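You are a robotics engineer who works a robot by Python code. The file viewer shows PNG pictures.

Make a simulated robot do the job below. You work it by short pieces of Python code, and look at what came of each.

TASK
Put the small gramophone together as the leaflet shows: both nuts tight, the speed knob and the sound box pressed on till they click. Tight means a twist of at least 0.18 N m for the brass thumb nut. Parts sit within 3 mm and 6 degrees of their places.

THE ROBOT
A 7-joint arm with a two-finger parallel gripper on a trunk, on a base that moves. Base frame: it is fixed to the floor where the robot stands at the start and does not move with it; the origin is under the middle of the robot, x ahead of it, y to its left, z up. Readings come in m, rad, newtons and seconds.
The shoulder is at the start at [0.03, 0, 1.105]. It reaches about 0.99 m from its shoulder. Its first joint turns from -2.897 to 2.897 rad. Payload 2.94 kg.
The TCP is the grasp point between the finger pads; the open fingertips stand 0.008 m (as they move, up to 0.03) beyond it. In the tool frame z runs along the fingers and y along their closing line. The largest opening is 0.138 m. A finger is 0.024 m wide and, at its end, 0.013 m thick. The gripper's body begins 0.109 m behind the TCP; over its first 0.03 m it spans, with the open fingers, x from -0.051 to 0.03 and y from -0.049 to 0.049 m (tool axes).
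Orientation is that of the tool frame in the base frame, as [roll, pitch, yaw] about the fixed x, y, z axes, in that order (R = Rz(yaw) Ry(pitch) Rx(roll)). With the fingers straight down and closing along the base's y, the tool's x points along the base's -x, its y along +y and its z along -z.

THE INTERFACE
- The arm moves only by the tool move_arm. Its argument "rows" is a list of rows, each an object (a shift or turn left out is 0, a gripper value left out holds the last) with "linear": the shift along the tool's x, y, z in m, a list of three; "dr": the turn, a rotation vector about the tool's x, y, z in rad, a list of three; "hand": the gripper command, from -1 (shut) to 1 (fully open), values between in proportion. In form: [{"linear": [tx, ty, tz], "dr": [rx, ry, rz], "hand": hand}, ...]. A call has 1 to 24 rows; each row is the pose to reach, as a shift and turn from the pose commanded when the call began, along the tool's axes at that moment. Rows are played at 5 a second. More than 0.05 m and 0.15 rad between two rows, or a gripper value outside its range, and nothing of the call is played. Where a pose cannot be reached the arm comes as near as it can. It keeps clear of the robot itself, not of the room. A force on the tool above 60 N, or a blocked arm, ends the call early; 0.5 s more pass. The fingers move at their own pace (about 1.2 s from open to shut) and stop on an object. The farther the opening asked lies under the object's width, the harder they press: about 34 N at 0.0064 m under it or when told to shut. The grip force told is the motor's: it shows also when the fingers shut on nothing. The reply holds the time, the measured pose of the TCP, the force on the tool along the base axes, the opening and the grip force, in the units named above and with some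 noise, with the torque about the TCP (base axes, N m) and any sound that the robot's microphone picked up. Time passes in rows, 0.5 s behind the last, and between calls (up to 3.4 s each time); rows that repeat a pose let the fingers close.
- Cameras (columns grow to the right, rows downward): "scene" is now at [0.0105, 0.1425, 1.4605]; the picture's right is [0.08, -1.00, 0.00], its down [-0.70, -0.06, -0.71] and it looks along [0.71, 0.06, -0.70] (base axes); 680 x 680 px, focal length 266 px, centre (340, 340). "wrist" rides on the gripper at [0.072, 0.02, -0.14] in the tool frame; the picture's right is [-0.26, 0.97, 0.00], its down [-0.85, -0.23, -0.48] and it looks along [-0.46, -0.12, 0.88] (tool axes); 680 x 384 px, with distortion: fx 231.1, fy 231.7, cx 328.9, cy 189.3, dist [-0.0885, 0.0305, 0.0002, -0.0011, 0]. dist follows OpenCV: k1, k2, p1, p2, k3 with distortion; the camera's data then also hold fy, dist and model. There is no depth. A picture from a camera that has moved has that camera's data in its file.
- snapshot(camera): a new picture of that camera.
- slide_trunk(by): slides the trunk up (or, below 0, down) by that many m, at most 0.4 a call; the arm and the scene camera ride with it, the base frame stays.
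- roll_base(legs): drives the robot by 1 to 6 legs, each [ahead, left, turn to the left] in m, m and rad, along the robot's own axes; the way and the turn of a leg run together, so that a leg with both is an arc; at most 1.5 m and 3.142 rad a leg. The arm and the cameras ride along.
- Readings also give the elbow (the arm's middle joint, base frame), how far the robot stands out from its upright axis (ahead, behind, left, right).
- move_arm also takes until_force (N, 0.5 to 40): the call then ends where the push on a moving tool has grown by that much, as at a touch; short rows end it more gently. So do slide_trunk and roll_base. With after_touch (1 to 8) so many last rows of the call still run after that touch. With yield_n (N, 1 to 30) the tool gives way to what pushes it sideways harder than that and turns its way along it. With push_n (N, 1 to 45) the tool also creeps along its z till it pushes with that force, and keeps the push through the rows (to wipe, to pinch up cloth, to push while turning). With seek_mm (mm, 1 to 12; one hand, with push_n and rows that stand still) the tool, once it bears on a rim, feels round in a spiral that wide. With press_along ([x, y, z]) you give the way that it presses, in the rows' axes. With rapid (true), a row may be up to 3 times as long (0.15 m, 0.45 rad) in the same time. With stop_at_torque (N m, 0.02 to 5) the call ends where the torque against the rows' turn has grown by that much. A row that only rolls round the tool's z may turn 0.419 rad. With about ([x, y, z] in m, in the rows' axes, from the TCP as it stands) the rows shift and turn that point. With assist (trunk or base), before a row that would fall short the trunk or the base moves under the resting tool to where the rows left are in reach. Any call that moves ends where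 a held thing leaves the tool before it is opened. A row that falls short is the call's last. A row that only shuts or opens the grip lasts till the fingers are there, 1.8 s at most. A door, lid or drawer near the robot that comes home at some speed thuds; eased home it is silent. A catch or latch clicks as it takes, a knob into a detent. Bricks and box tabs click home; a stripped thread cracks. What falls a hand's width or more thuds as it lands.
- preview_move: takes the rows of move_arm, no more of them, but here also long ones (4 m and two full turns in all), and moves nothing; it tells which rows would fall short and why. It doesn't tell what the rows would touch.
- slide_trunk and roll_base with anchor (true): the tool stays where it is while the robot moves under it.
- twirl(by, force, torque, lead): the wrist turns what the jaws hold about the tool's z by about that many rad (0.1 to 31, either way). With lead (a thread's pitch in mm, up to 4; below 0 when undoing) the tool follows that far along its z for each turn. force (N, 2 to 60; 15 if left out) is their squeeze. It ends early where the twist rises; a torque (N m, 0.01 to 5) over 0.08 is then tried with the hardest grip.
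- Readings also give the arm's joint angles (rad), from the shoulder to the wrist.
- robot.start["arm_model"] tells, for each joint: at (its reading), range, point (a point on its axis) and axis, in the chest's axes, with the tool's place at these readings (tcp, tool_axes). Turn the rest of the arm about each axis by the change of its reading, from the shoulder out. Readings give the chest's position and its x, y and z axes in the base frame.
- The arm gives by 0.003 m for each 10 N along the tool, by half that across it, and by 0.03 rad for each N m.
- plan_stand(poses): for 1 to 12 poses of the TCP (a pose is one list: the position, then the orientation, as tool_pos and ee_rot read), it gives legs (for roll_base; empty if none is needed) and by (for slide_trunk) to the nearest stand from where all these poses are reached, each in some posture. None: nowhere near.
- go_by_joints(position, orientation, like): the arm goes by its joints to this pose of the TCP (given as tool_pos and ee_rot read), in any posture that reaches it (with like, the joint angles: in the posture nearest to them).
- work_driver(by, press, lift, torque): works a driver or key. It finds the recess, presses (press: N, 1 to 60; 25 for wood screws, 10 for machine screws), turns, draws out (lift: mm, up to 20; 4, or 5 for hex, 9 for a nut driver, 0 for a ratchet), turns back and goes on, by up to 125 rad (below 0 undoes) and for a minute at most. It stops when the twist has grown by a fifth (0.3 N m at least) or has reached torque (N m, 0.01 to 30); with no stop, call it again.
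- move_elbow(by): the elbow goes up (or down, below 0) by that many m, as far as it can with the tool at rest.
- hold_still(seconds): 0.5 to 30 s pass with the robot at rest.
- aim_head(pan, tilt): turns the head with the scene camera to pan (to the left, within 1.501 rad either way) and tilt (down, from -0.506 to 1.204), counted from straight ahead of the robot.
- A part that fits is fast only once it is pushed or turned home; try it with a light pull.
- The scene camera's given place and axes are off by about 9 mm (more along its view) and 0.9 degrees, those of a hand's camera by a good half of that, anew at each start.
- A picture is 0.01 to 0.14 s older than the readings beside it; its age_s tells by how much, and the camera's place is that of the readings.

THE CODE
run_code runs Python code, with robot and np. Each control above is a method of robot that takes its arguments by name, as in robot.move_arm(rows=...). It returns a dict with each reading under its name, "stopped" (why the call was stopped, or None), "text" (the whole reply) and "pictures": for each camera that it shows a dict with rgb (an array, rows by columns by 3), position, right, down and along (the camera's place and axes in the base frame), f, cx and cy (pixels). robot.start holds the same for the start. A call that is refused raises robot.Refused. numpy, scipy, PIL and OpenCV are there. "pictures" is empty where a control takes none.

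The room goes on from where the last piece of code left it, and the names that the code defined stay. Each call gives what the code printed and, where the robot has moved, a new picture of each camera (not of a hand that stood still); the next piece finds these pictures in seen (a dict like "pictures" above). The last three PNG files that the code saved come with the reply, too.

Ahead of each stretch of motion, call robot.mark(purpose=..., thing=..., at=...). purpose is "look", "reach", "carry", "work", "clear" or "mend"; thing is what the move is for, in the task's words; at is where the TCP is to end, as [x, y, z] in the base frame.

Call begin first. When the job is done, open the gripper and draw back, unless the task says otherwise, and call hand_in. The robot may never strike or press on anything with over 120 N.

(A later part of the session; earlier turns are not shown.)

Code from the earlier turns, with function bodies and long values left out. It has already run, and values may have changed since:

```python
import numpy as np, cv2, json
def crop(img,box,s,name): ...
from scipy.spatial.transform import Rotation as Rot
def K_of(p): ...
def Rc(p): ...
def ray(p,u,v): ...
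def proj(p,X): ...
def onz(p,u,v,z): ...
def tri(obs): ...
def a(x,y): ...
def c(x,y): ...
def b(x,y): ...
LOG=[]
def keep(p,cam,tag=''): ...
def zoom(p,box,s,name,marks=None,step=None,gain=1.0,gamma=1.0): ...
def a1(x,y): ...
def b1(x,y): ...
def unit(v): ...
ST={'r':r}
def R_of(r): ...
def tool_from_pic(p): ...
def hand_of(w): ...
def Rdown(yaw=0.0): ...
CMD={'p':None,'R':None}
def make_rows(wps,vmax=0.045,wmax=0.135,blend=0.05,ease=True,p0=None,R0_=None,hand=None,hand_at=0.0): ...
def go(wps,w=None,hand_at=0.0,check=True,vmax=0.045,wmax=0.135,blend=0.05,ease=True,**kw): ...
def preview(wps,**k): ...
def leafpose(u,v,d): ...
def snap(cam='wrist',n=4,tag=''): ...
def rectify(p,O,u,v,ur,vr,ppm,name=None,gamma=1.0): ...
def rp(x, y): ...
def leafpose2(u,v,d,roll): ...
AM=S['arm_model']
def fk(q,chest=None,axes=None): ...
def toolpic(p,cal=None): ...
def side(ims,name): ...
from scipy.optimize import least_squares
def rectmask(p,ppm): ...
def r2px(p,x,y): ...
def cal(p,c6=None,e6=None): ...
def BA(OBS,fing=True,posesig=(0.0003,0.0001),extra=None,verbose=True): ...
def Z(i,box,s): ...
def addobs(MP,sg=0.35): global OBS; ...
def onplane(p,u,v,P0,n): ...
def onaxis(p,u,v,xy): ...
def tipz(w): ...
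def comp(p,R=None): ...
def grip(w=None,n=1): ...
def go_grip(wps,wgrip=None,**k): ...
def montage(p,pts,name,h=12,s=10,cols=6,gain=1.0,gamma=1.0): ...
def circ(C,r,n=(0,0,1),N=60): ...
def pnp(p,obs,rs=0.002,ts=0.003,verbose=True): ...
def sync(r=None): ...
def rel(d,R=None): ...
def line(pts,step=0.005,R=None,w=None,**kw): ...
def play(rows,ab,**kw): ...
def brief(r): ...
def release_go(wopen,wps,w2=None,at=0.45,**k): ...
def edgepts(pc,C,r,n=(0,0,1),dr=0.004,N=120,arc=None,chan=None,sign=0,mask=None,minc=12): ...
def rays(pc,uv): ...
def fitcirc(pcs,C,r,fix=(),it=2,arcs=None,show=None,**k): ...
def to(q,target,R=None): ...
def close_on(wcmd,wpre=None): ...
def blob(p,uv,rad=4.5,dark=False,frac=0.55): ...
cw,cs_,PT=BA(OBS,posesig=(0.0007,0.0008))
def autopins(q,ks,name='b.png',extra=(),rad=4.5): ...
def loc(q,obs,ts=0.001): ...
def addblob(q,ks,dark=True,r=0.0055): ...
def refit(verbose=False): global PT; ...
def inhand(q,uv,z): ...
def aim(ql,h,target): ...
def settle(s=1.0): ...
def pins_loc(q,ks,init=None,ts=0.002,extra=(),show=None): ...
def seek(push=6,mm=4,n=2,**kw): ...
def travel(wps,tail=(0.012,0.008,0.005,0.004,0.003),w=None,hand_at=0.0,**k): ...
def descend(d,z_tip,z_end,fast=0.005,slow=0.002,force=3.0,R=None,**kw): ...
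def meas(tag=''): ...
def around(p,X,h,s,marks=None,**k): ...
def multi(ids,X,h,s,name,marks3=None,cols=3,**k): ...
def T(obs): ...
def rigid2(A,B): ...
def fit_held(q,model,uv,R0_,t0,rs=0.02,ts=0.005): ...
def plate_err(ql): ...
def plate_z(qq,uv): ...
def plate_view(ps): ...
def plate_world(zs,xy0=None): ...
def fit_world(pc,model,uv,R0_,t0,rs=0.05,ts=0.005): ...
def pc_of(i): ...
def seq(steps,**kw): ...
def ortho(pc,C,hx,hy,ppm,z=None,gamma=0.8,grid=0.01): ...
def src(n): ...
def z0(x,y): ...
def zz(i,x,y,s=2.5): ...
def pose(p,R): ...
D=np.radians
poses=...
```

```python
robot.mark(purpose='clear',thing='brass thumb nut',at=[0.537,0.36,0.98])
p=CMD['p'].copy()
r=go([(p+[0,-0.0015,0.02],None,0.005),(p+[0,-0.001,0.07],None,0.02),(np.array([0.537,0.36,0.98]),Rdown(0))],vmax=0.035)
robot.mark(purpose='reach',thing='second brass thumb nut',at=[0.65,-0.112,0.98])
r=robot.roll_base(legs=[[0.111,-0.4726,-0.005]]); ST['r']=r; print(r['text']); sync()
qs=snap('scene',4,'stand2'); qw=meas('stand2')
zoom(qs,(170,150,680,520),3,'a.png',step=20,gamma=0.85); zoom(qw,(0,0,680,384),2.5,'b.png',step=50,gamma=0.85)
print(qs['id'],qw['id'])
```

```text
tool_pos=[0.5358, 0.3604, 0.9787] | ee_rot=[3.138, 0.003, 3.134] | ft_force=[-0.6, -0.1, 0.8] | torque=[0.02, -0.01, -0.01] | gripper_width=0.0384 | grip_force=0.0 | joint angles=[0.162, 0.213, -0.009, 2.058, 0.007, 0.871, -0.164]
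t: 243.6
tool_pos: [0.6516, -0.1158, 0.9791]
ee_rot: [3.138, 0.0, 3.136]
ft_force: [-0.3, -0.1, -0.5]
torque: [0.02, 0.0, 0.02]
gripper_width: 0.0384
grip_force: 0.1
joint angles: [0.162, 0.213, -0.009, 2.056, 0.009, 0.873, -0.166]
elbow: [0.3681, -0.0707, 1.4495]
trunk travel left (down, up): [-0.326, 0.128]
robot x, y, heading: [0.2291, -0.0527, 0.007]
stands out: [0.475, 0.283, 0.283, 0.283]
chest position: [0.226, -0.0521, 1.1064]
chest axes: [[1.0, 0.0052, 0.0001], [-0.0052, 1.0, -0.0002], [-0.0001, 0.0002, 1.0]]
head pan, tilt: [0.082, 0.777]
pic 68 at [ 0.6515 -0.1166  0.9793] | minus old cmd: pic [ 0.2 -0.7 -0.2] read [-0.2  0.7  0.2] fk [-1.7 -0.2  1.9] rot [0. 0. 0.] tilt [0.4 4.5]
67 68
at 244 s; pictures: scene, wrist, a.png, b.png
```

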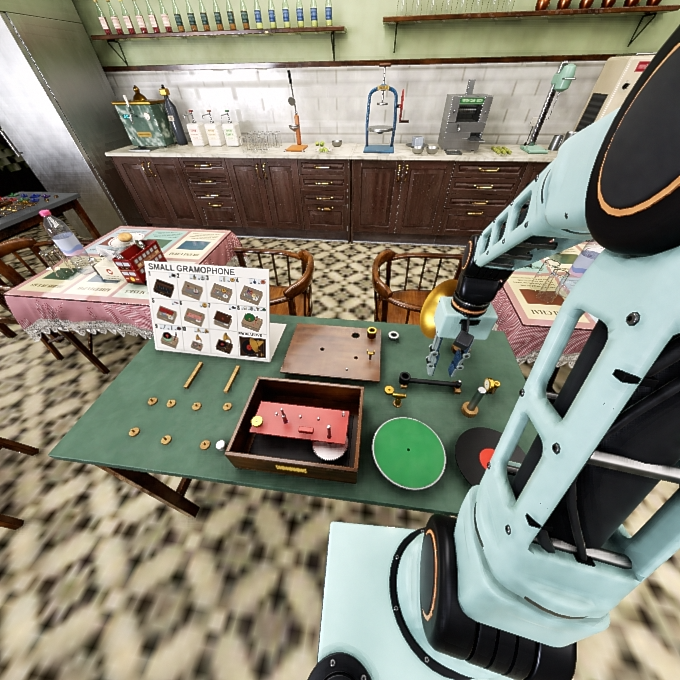

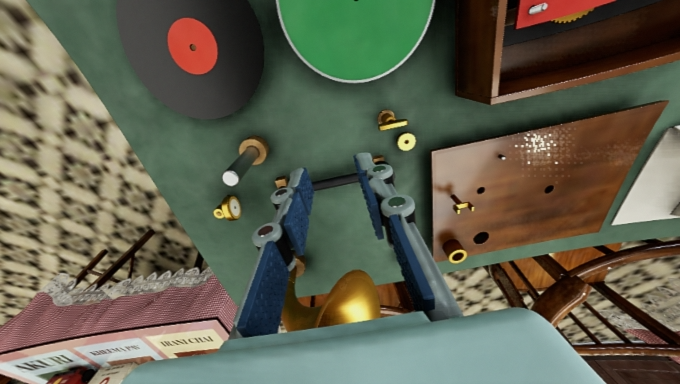

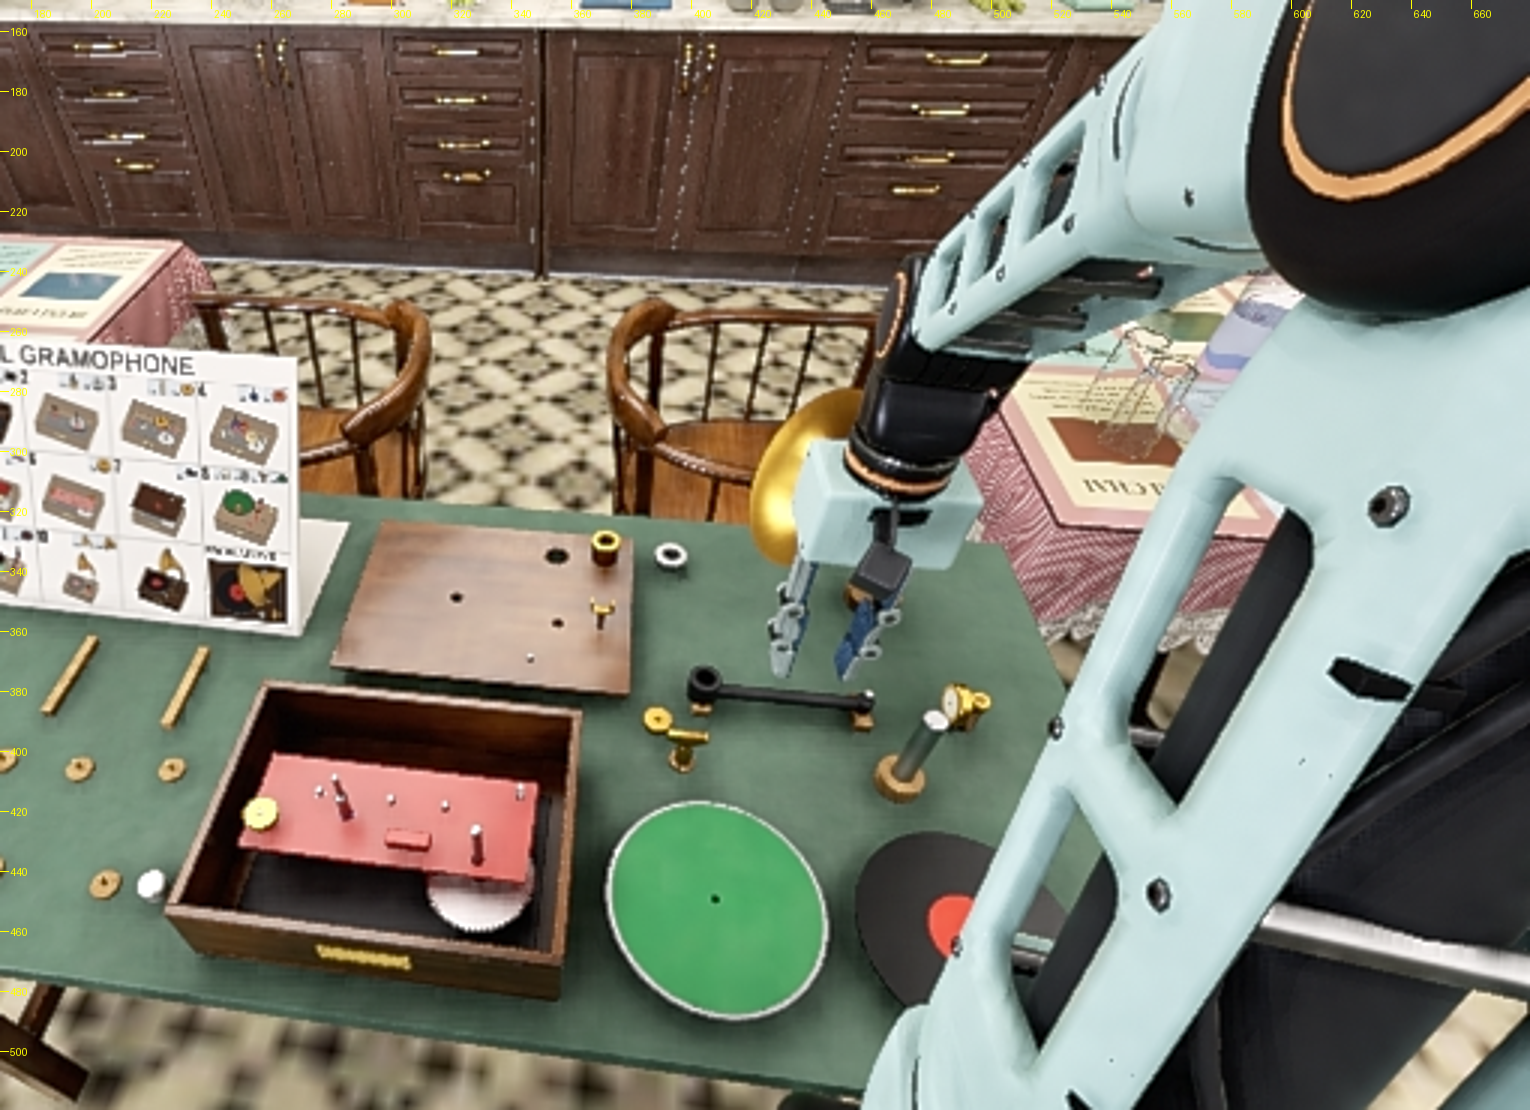

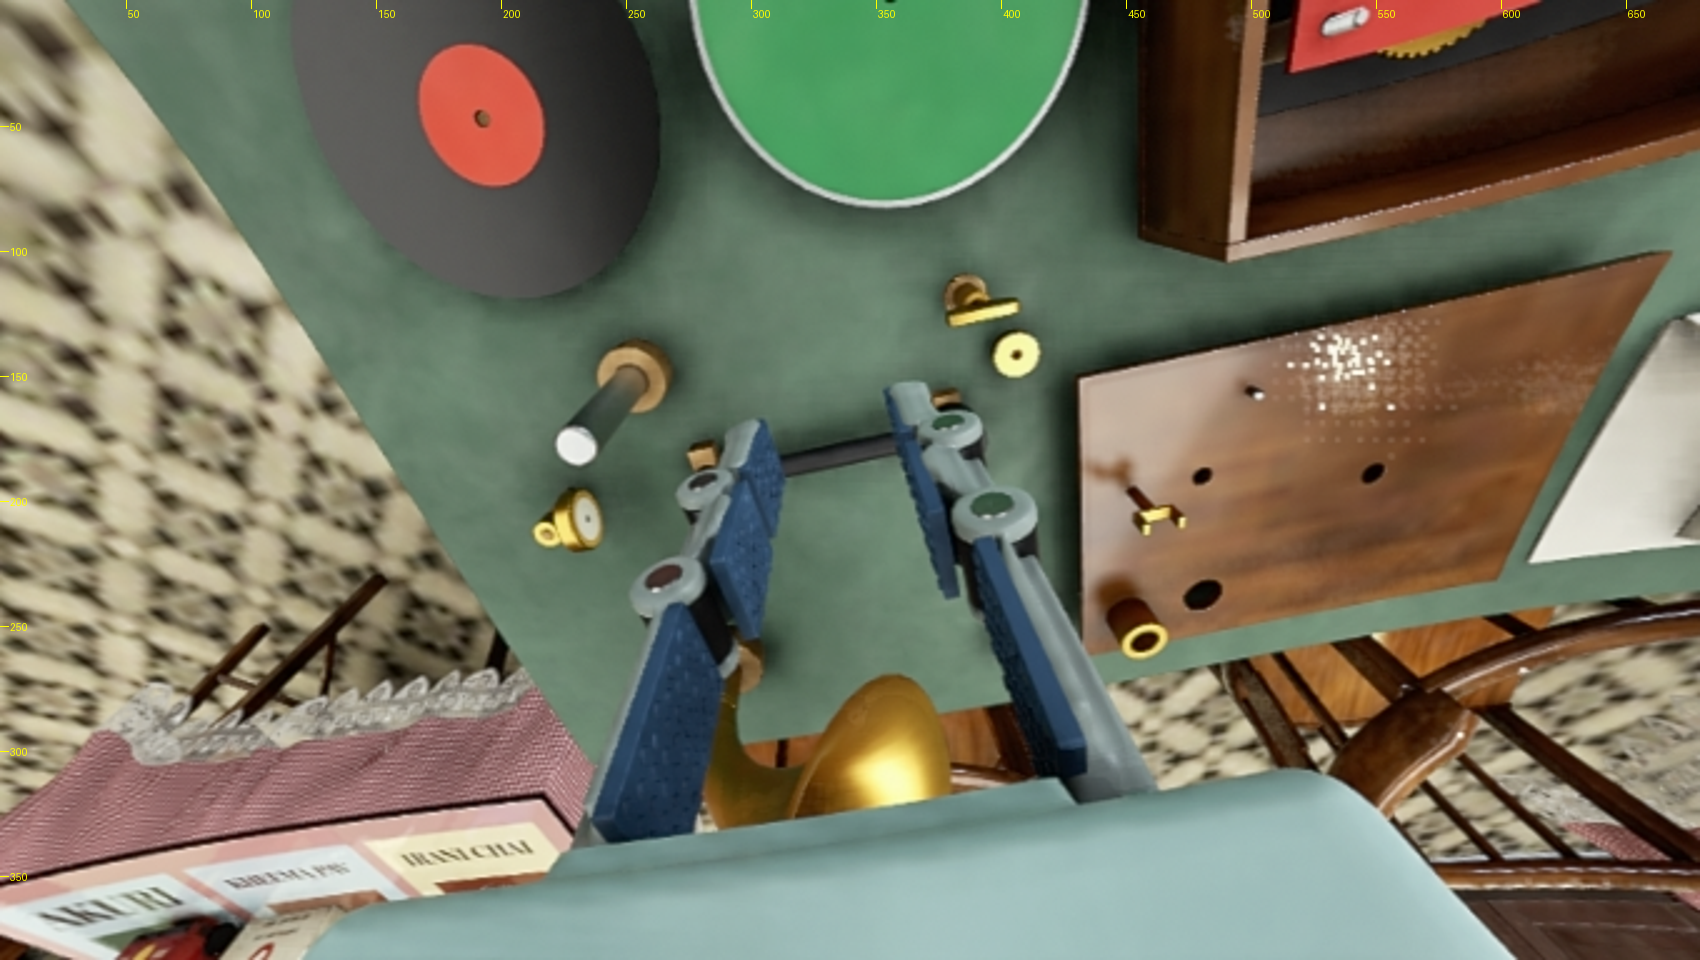

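```python
PT['tt']=np.array([0.5158,-0.052,0.810]);PT['rec']=np.array([0.5075,-0.251,0.805])
ks=['p1','p2','p4','p5','p7','arb','cNL','cFL','cFR','cNR','lid sp','lid arb','tt','rec']
m67=montage(LOG[67],{k:PT[k] for k in ks},'a.png',h=10,s=12)
m68=montage(LOG[68],{k:PT[k] for k in ks},'b.png',h=10,s=12)
# bell rim
def rimfit(obs,x0):
    def f(x):
        n=np.array([np.cos(x[4])*np.cos(x[3]),np.cos(x[4])*np.sin(x[3]),np.sin(x[4])]);res=[]
        for i,pts in obs.items():
            c=proj(cal(LOG[i]),circ(x[:3],x[5],n,400))
            for p_ in pts: res.append(np.linalg.norm(c-p_,axis=1).min())
        return np.array(res)
    s=least_squares(f,x0,x_scale=[.01]*3+[.1,.1,.01],diff_step=2e-3);print(s.x,np.degrees(s.x[3:5]),np.round(s.fun,1));return s.x
o0=[z0(*p_)[1:] for p_ in [(880,100),(930,130),(937,175),(905,285),(850,365),(780,428),(725,447),(685,420),(668,350),(690,270),(740,195),(810,125)]]
o67=[(170+x/3-.5,150+y/3-.5) for x,y in [(850,388),(810,398),(775,435),(752,490),(756,535),(785,563)]]
o68=[zz(68,*p_)[1:] for p_ in [(790,805),(805,760),(840,708),(890,675),(930,695),(948,745),(950,790)]]
BELL=rimfit({0:o0,67:o67,68:o68},[0.83,-0.13,0.97,D(118),D(20),0.075])
n_=np.array([np.cos(BELL[4])*np.cos(BELL[3]),np.cos(BELL[4])*np.sin(BELL[3]),np.sin(BELL[4])]);c_=circ(BELL[:3],BELL[5],n_);print(c_.min(0),c_.max(0))
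```

```text
[ 0.871  -0.1502  0.9702  1.7052  0.4698  0.0897] [97.6988 26.9165] [0.3 0.1 0.3 1.  1.3 0.6 0.4 0.2 0.2 0.1 0.9 0.6 0.6 1.3 0.7 0.3 1.  0.8 0.5 1.2 0.2 0.4 0.8 0.6 0.8]
[ 0.7819 -0.1922  0.8902] [ 0.96   -0.1082  1.0502]
at 244 s; pictures: a.png, b.png
```

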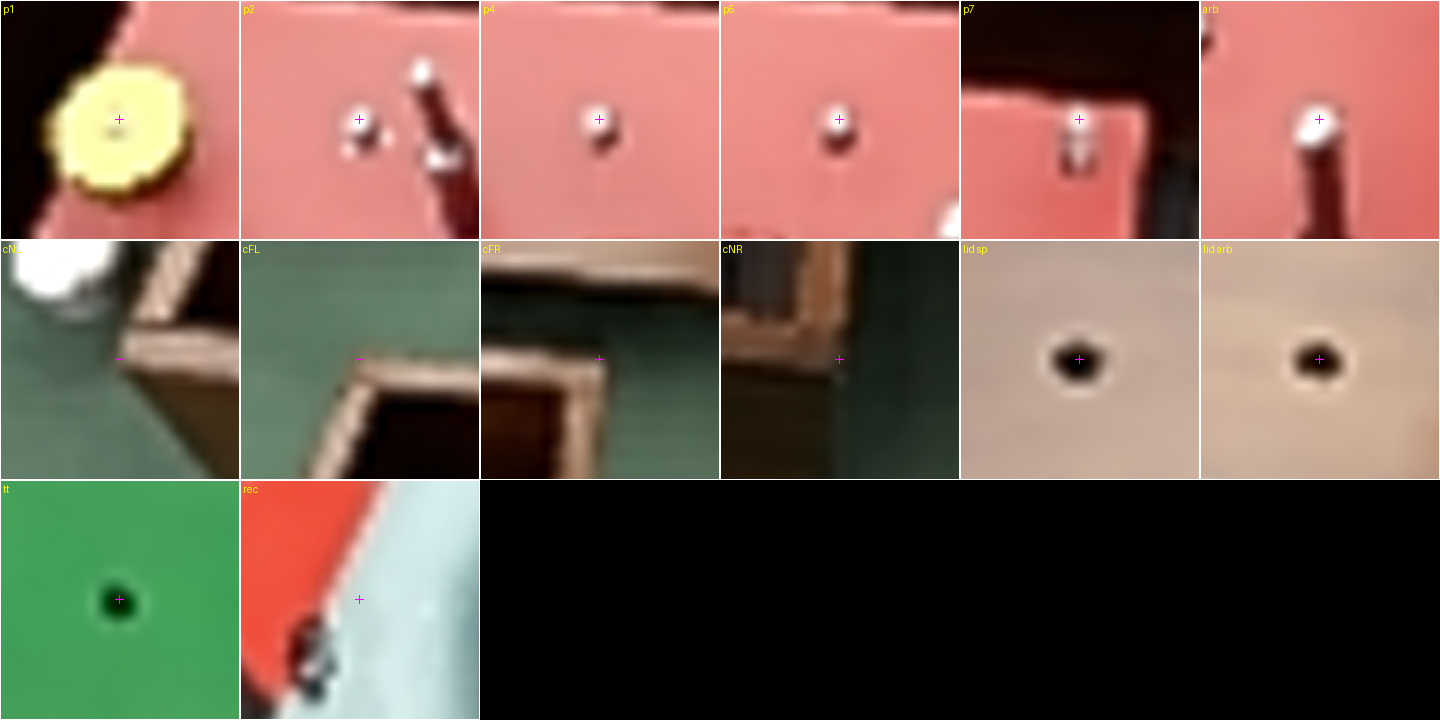

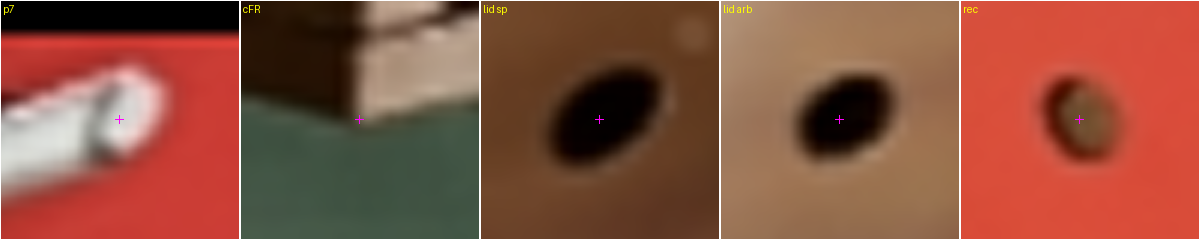

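```python
x=fitcirc([pc_of(36),cal(LOG[68])],[0.7025,-0.0148,0.7925],0.0127,fix=('z',),chan=[1,1,-1],sign=-1,dr=0.003,show='a.png')
N1=x[:3].copy()
robot.mark(purpose='reach',thing='second brass thumb nut',at=[N1[0],N1[1],0.811])
r=travel([(np.array([0.69,-0.04,0.93]),Rdown(D(-2))),(np.array([N1[0],N1[1],0.85]),Rdown(D(-2)))])
q=meas('over nut1'); zoom(q,(0,0,680,384),2.5,'b.png',step=50,gamma=0.85)
x2=fitcirc([cal(q)],N1,0.0127,fix=('z',),chan=[1,1,-1],sign=-1,dr=0.003,show='c.png')
```

```text
circle [ 0.7006 -0.0145  0.7925  0.0132] n [120, 120] mad mm 0.15
tool_pos=[0.6997, -0.0152, 0.8484] | ee_rot=[3.141, 0.001, 3.108] | ft_force=[0.2, 0.0, -1.3] | torque=[0.04, 0.0, 0.02] | gripper_width=0.0384 | grip_force=0.0 | joint angles=[-0.051, 0.562, 0.031, 1.988, -0.03, 0.592, 0.141]
pic 69 at [ 0.6999 -0.0154  0.8494] | minus old cmd: pic [-0.6 -1.4 -1.2] read [-0.9 -0.7 -1.6] fk [-1.8 -1.9 -0.1] rot [0.4 0.1 3.9] tilt [-0.1  0.4]
circle [ 0.7004 -0.0142  0.7925  0.0132] n [120] mad mm 0.06
at 246 s; pictures: scene, wrist, a.png, b.png, c.png
```

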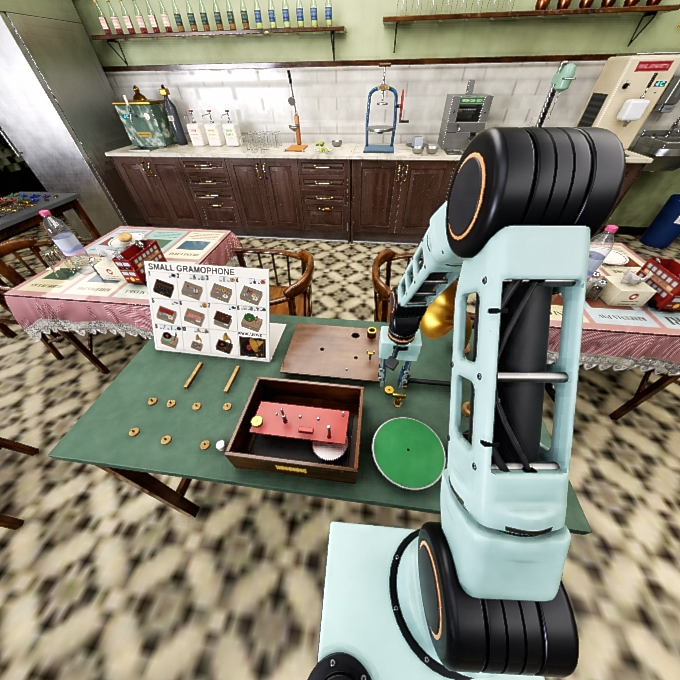

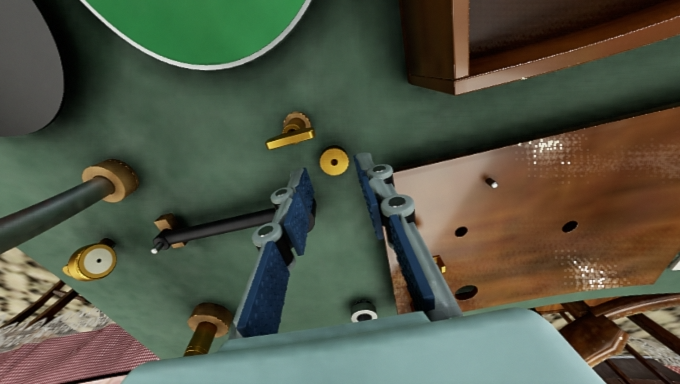

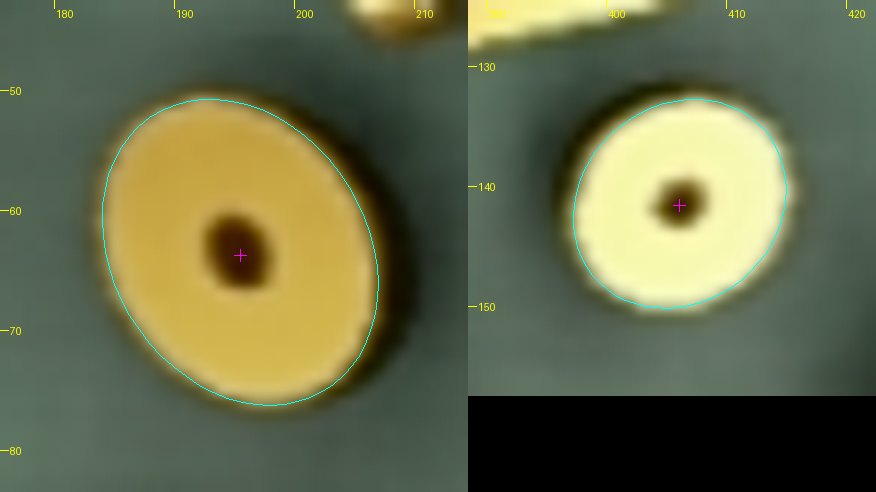

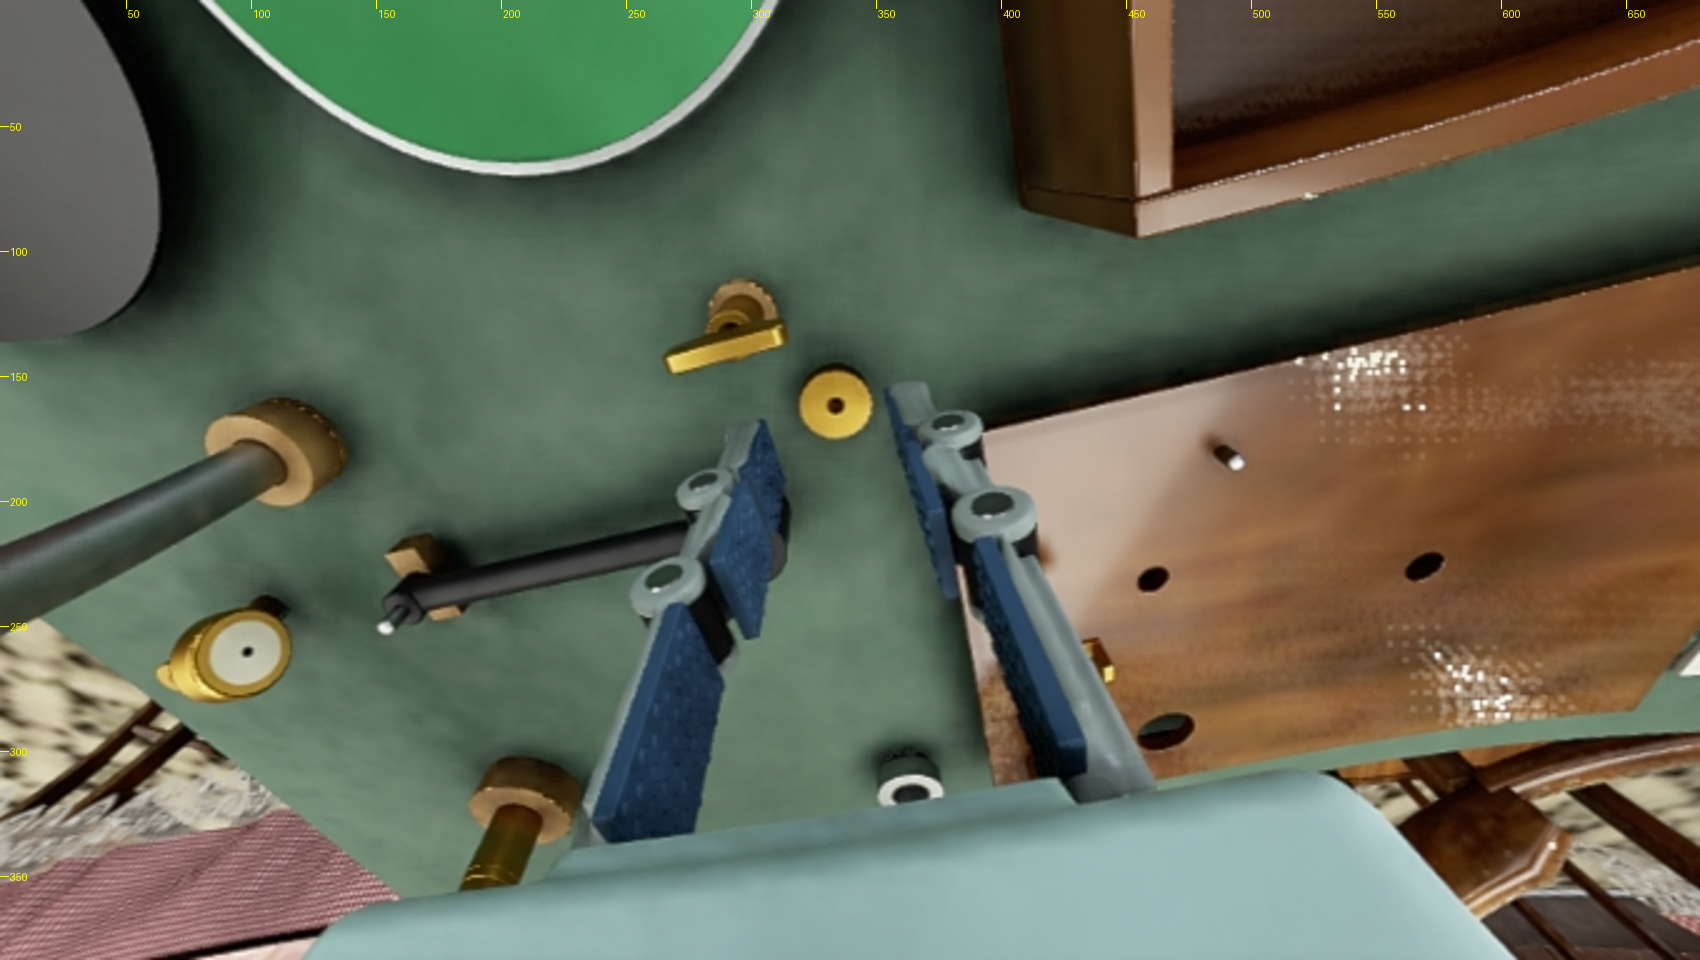

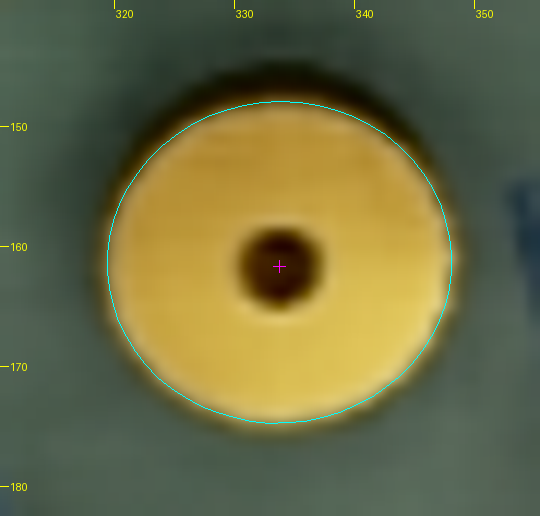

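```python
print('lid NR',onz(cal(LOG[68]),*zz(68,1078,378)[1:],0.807))
tgt=np.array([x2[0],x2[1],0.8113]); d=to(q,tgt)[0]-CMD['p']
r=line([[d[0],d[1],-0.012],d],step=0.008,until_force=4)
r=close_on(0.0205,0.031)
q=meas('nut1 gripped')
ims=[zoom(p_,(290,130,380,220),8,None,step=10) for p_ in (LOG[62],q)]; side(ims,'a.png')
for p_ in (LOG[62],q):
    xx=fitcirc([cal(p_)],[p_['tp'][0],p_['tp'][1],0.7925],0.0132,fix=('z',),chan=[1,1,-1],sign=-1,dr=0.002,arcs=[[(-50,50),(130,230)]] if p_ is q else [[(40,140),(220,320)]]); print('in hand',p_['tR'].T@(xx[:3]-p_['tp']), inhand(p_,blob(p_,proj(cal(p_),xx[:3])[0],rad=6,dark=True),0.7925))
```

```text
lid NR [0.7178 0.0153 0.807 ]
tool_pos=[0.7004, -0.0137, 0.8102] | ee_rot=[3.141, 0.001, 3.108] | ft_force=[-0.9, -0.4, 0.0] | torque=[0.01, 0.03, -0.02] | gripper_width=0.0384 | grip_force=0.1 | joint angles=[-0.059, 0.649, 0.026, 1.983, -0.033, 0.511, 0.15]
tool_pos=[0.7004, -0.0138, 0.8104] | ee_rot=[3.141, 0.001, 3.108] | ft_force=[-0.8, 0.0, -0.1] | torque=[0.0, -0.02, -0.01] | gripper_width=0.0251 | grip_force=19.6 | joint angles=[-0.059, 0.649, 0.028, 1.983, -0.033, 0.511, 0.148]
   >> mean force: [0.03, -0.15, 0.37]
pic 70 at [ 0.7006 -0.0138  0.8112] | minus old cmd: pic [ 2.1  0.8 -0.3] read [ 0.   0.4 -0.9] fk [-1.1  0.5  1. ] rot [ 1.8 -1.9  1.5] tilt [1.8 1.9]
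circle [ 0.4425 -0.1435  0.7925  0.0132] n [68] mad mm 0.05
in hand [-0.     -0.      0.0187] [0.0002 0.     0.0187]
circle [ 0.7002 -0.0139  0.7925  0.0132] n [68] mad mm 0.05
in hand [ 0.0005 -0.0001  0.0187] [ 0.0006 -0.0001  0.0187]
at 249 s; pictures: scene, wrist, a.png
```

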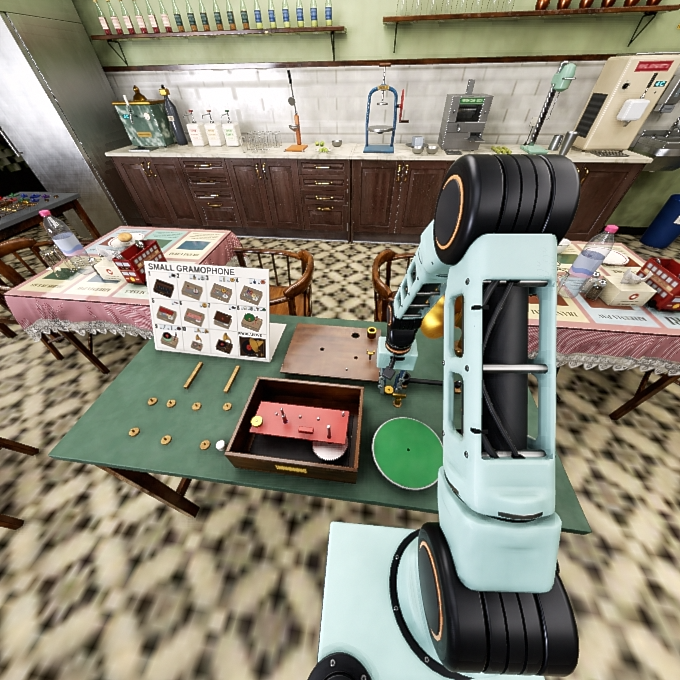

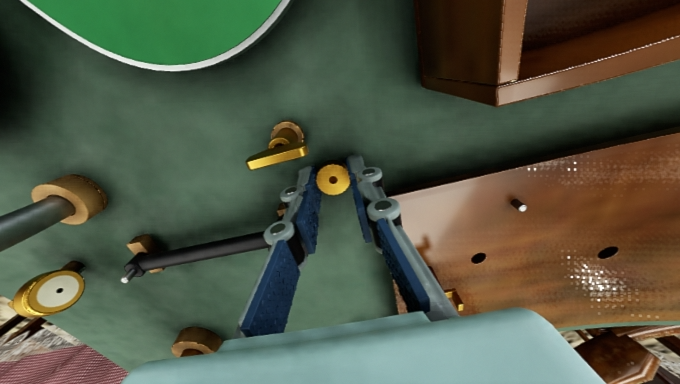

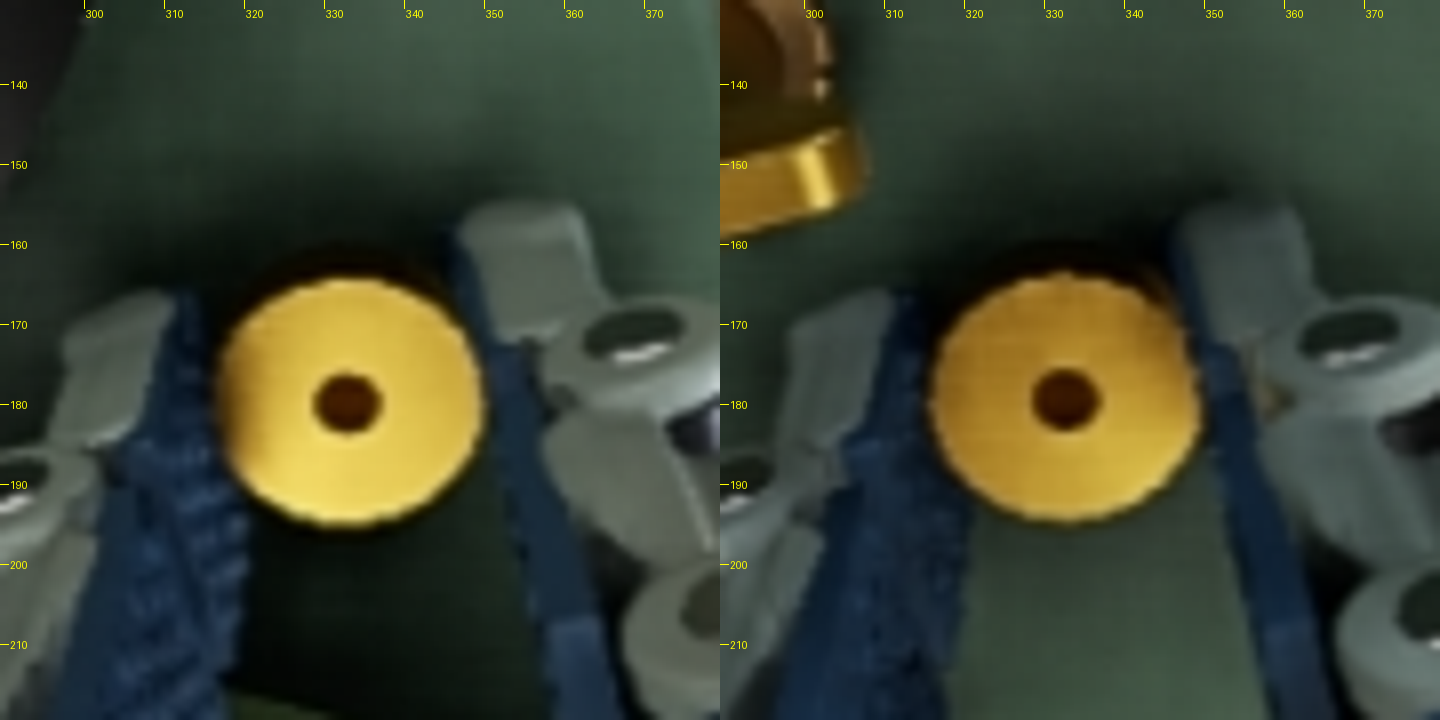

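```python
hN=np.array([0.0005,-0.0001,0.0187])
Rn=Rdown(D(45)); hov=PT['p7']*[1,1,0]-(Rn@hN)*[1,1,0]+[0,0,0.908]
robot.mark(purpose='carry',thing='second brass thumb nut',at=[0.577,0.113,0.879])
p=CMD['p'].copy()
r=travel([(p+[0,0,0.03],None,0.01),(p+[-0.005,0.005,0.125],Rdown(D(8)),0.045),(np.array([0.60,0.09,0.955]),Rdown(D(38)),0.03),(hov,Rn)])
q=meas('nut1 hover'); zoom(q,(0,0,680,384),2.5,'b.png',step=50,gamma=0.85)
mg=montage(q,{k:PT[k] for k in ['p1','p2','p4','p5','p7','arb','cNL','cFL','cFR','cNR','lid sp','lid arb','tt']},'a.png',h=12,s=10)
```

```text
tool_pos=[0.5774, 0.1152, 0.9078] | ee_rot=[-3.137, 0.001, -2.361] | ft_force=[-0.7, 1.8, -1.2] | torque=[0.02, 0.0, -0.01] | gripper_width=0.0251 | grip_force=20.3 | joint angles=[-0.216, 0.278, 0.288, 2.246, -0.136, 0.632, -0.175]
pic 71 at [0.5772 0.1141 0.9085] | minus old cmd: pic [0.2 0.6 0.6] read [ 0.2  1.9 -0.2] fk [-0.6  1.2  1.9] rot [-1.3 -0.8 -0.5] tilt [ 0.8 -1.3]
at 252 s; pictures: scene, wrist, b.png, a.png
```

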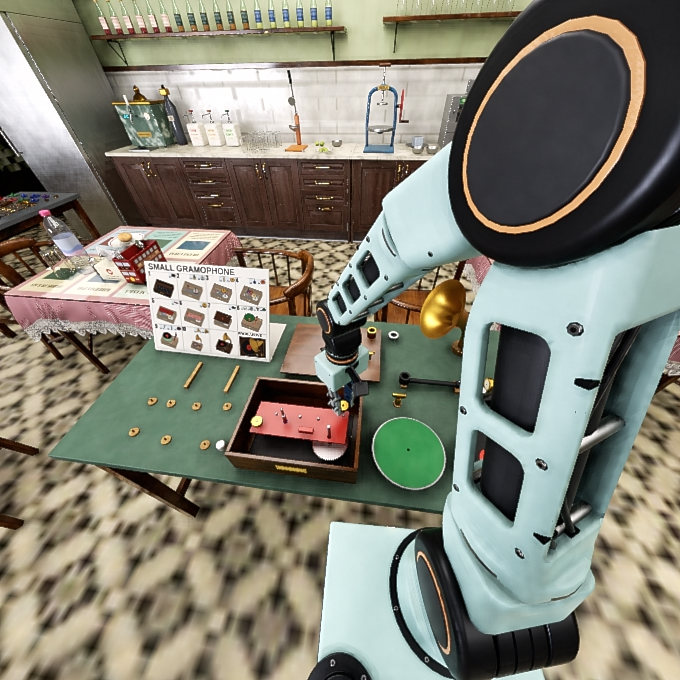

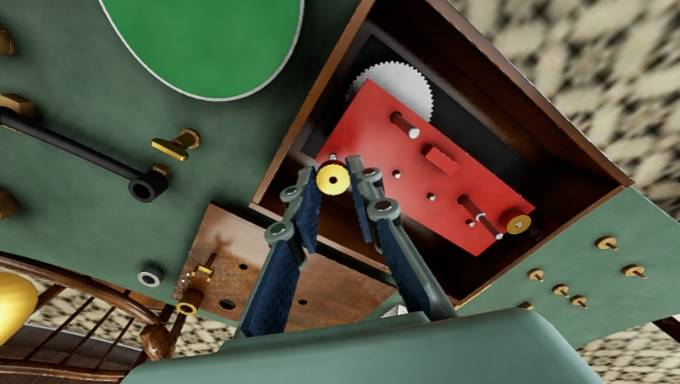

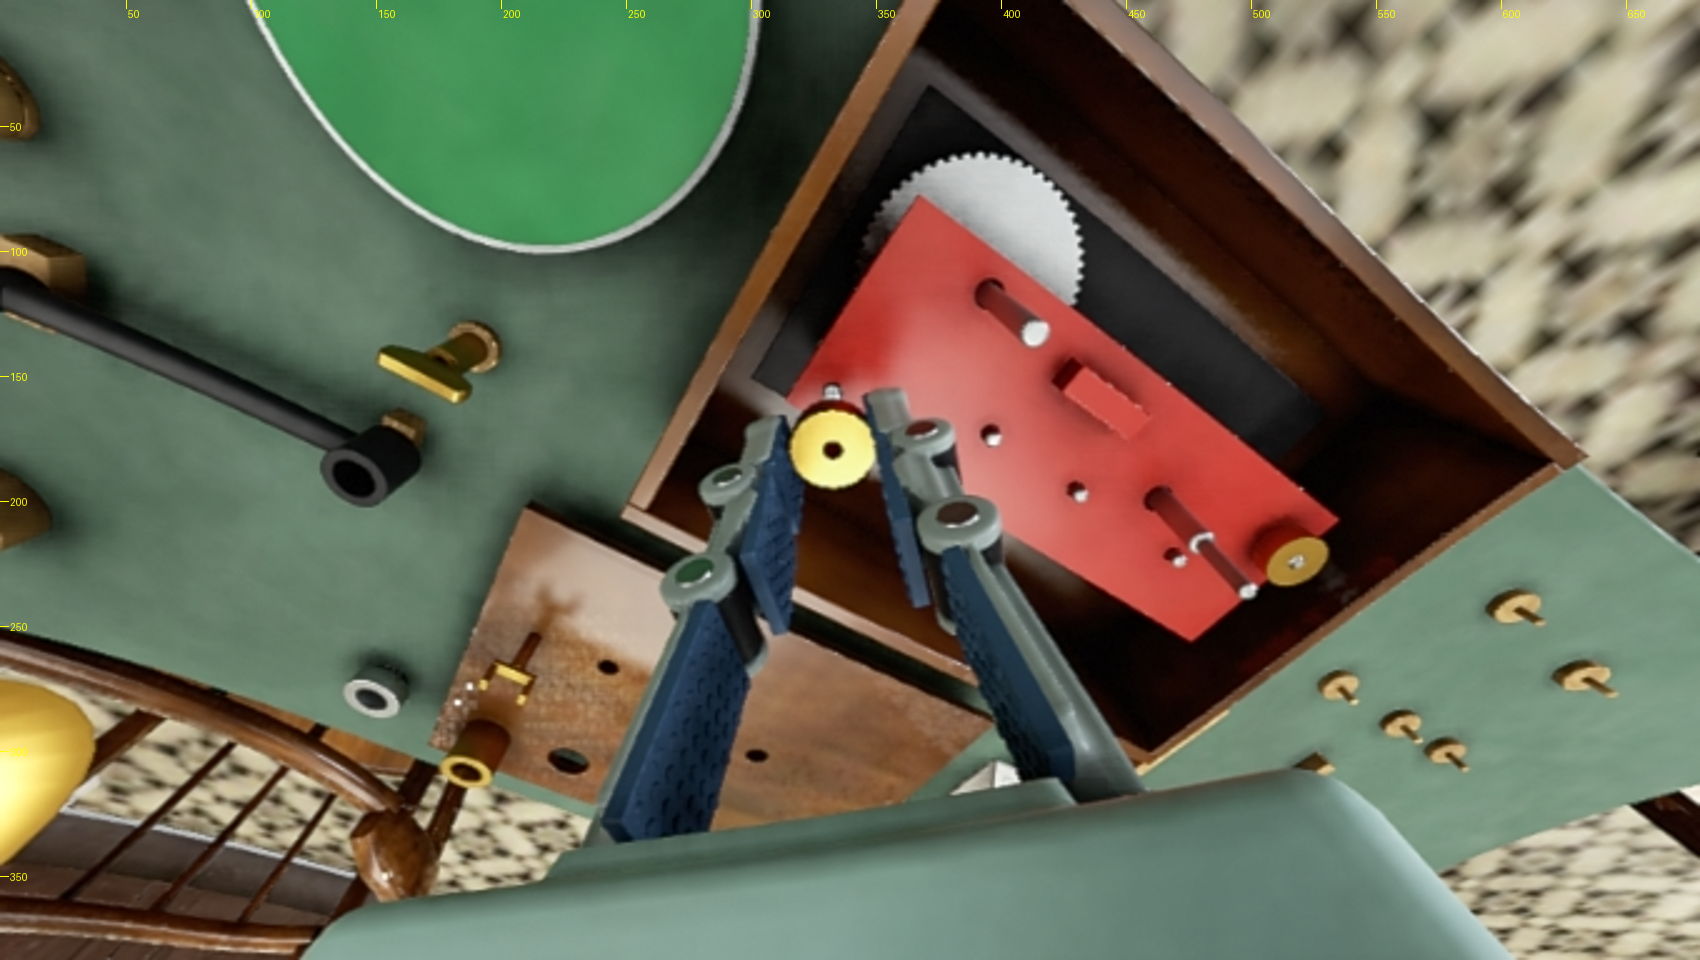

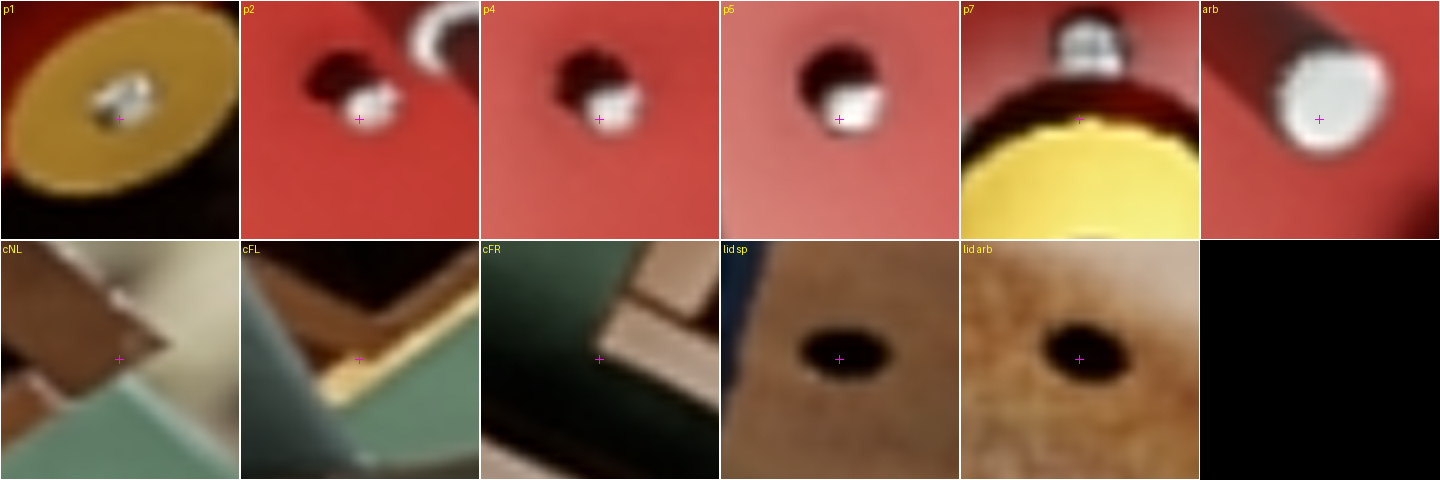

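```python
ex=[(PT['lid sp'],*mg('lid sp',845,353)[1:]),(PT['lid arb'],*mg('lid arb',1086,353)[1:])]
obs=[(PT['p2'],*mg('p2',371,105)[1:]),(PT['p4'],*mg('p4',613,107)[1:]),(PT['p5'],*mg('p5',855,107)[1:]),(PT['p1'],*mg('p1',128,101)[1:])]
ql=loc(q,obs+ex,ts=0.002)
ql2=loc(q,obs,ts=0.002)
d=aim(ql,hN,PT['p7']); d2=aim(ql2,hN,PT['p7'])
for qq in (ql,ql2):
    print(proj(qq['pc'],[PT['p7'][0],PT['p7'][1],0.8445]), proj(qq['pc'],PT['arb']), mg('arb',1333,101), mg('p7',1089,40))
zoom(q,(313,140,353,180),20,'a.png',marks=[proj(ql['pc'],circ([PT['p7'][0],PT['p7'][1],0.8445],0.0032)),proj(ql['pc'],circ([PT['p7'][0],PT['p7'][1],0.8445],0.0025))],step=10)
```

```text
pnp tool [0.5789 0.1136 0.9091] tilt [ 0.5 -0.9] vs reported [ 1.72 -0.52  0.58] rms px 0.22
pnp tool [0.5787 0.1129 0.91  ] tilt [ 0.8 -1.2] vs reported [ 1.54 -1.26  1.54] rms px 0.16
part at [0.5786 0.1132 0.8904] shift mm [-1.68 -0.28]
part at [0.5784 0.1124 0.8913] shift mm [-1.51  0.47]
[[332.723  156.5797]] [[414.3936 132.9037]] (71, np.float64(413.87422657322236), np.float64(133.05668074419597)) (71, np.float64(332.4350454199344), np.float64(155.76353953684256))
[[333.322  156.7291]] [[414.6252 133.286 ]] (71, np.float64(413.87422657322236), np.float64(133.05668074419597)) (71, np.float64(332.4350454199344), np.float64(155.76353953684256))
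at 252 s; pictures: a.png
```

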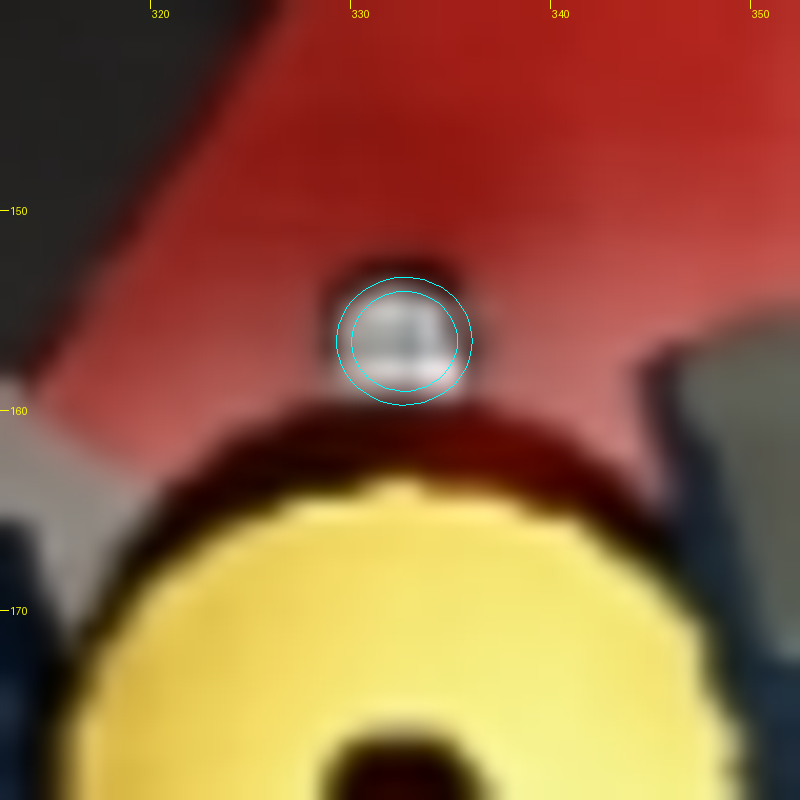

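```python
CMD['p']=ql['tp'].copy()
r=descend(np.array([-0.0017,-0.0002]),0.8915,0.878,fast=0.003,slow=0.0015,force=3)
q=meas('nut1 touch'); print(q['tp'])
ims=[zoom(p_,(270,120,420,240),6,None,step=10) for p_ in (LOG[64],q)]; side(ims,'a.png')
```

```text
tool_pos=[0.576, 0.1141, 0.8906] | ee_rot=[-3.137, 0.001, -2.361] | ft_force=[0.3, -0.7, -0.8] | torque=[-0.01, 0.01, 0.01] | gripper_width=0.0237 | grip_force=16.4 | joint angles=[-0.23, 0.318, 0.274, 2.267, -0.162, 0.572, -0.148]
   >> stopped in row 11: the force on the tool changed by as much as was asked; the commanded pose now lies on the row's line, as far along as the tool got
pic 72 at [0.5761 0.1134 0.8904] | minus old cmd: pic [-0.8 -0.7 -0.3] read [-1.2  0.7  0.3] fk [-3.  -0.2  0.5] rot [-2.  0. -1.] tilt [ 0.2 -2.4]
[0.5761 0.1134 0.8904]
at 255 s; pictures: scene, wrist, a.png
```

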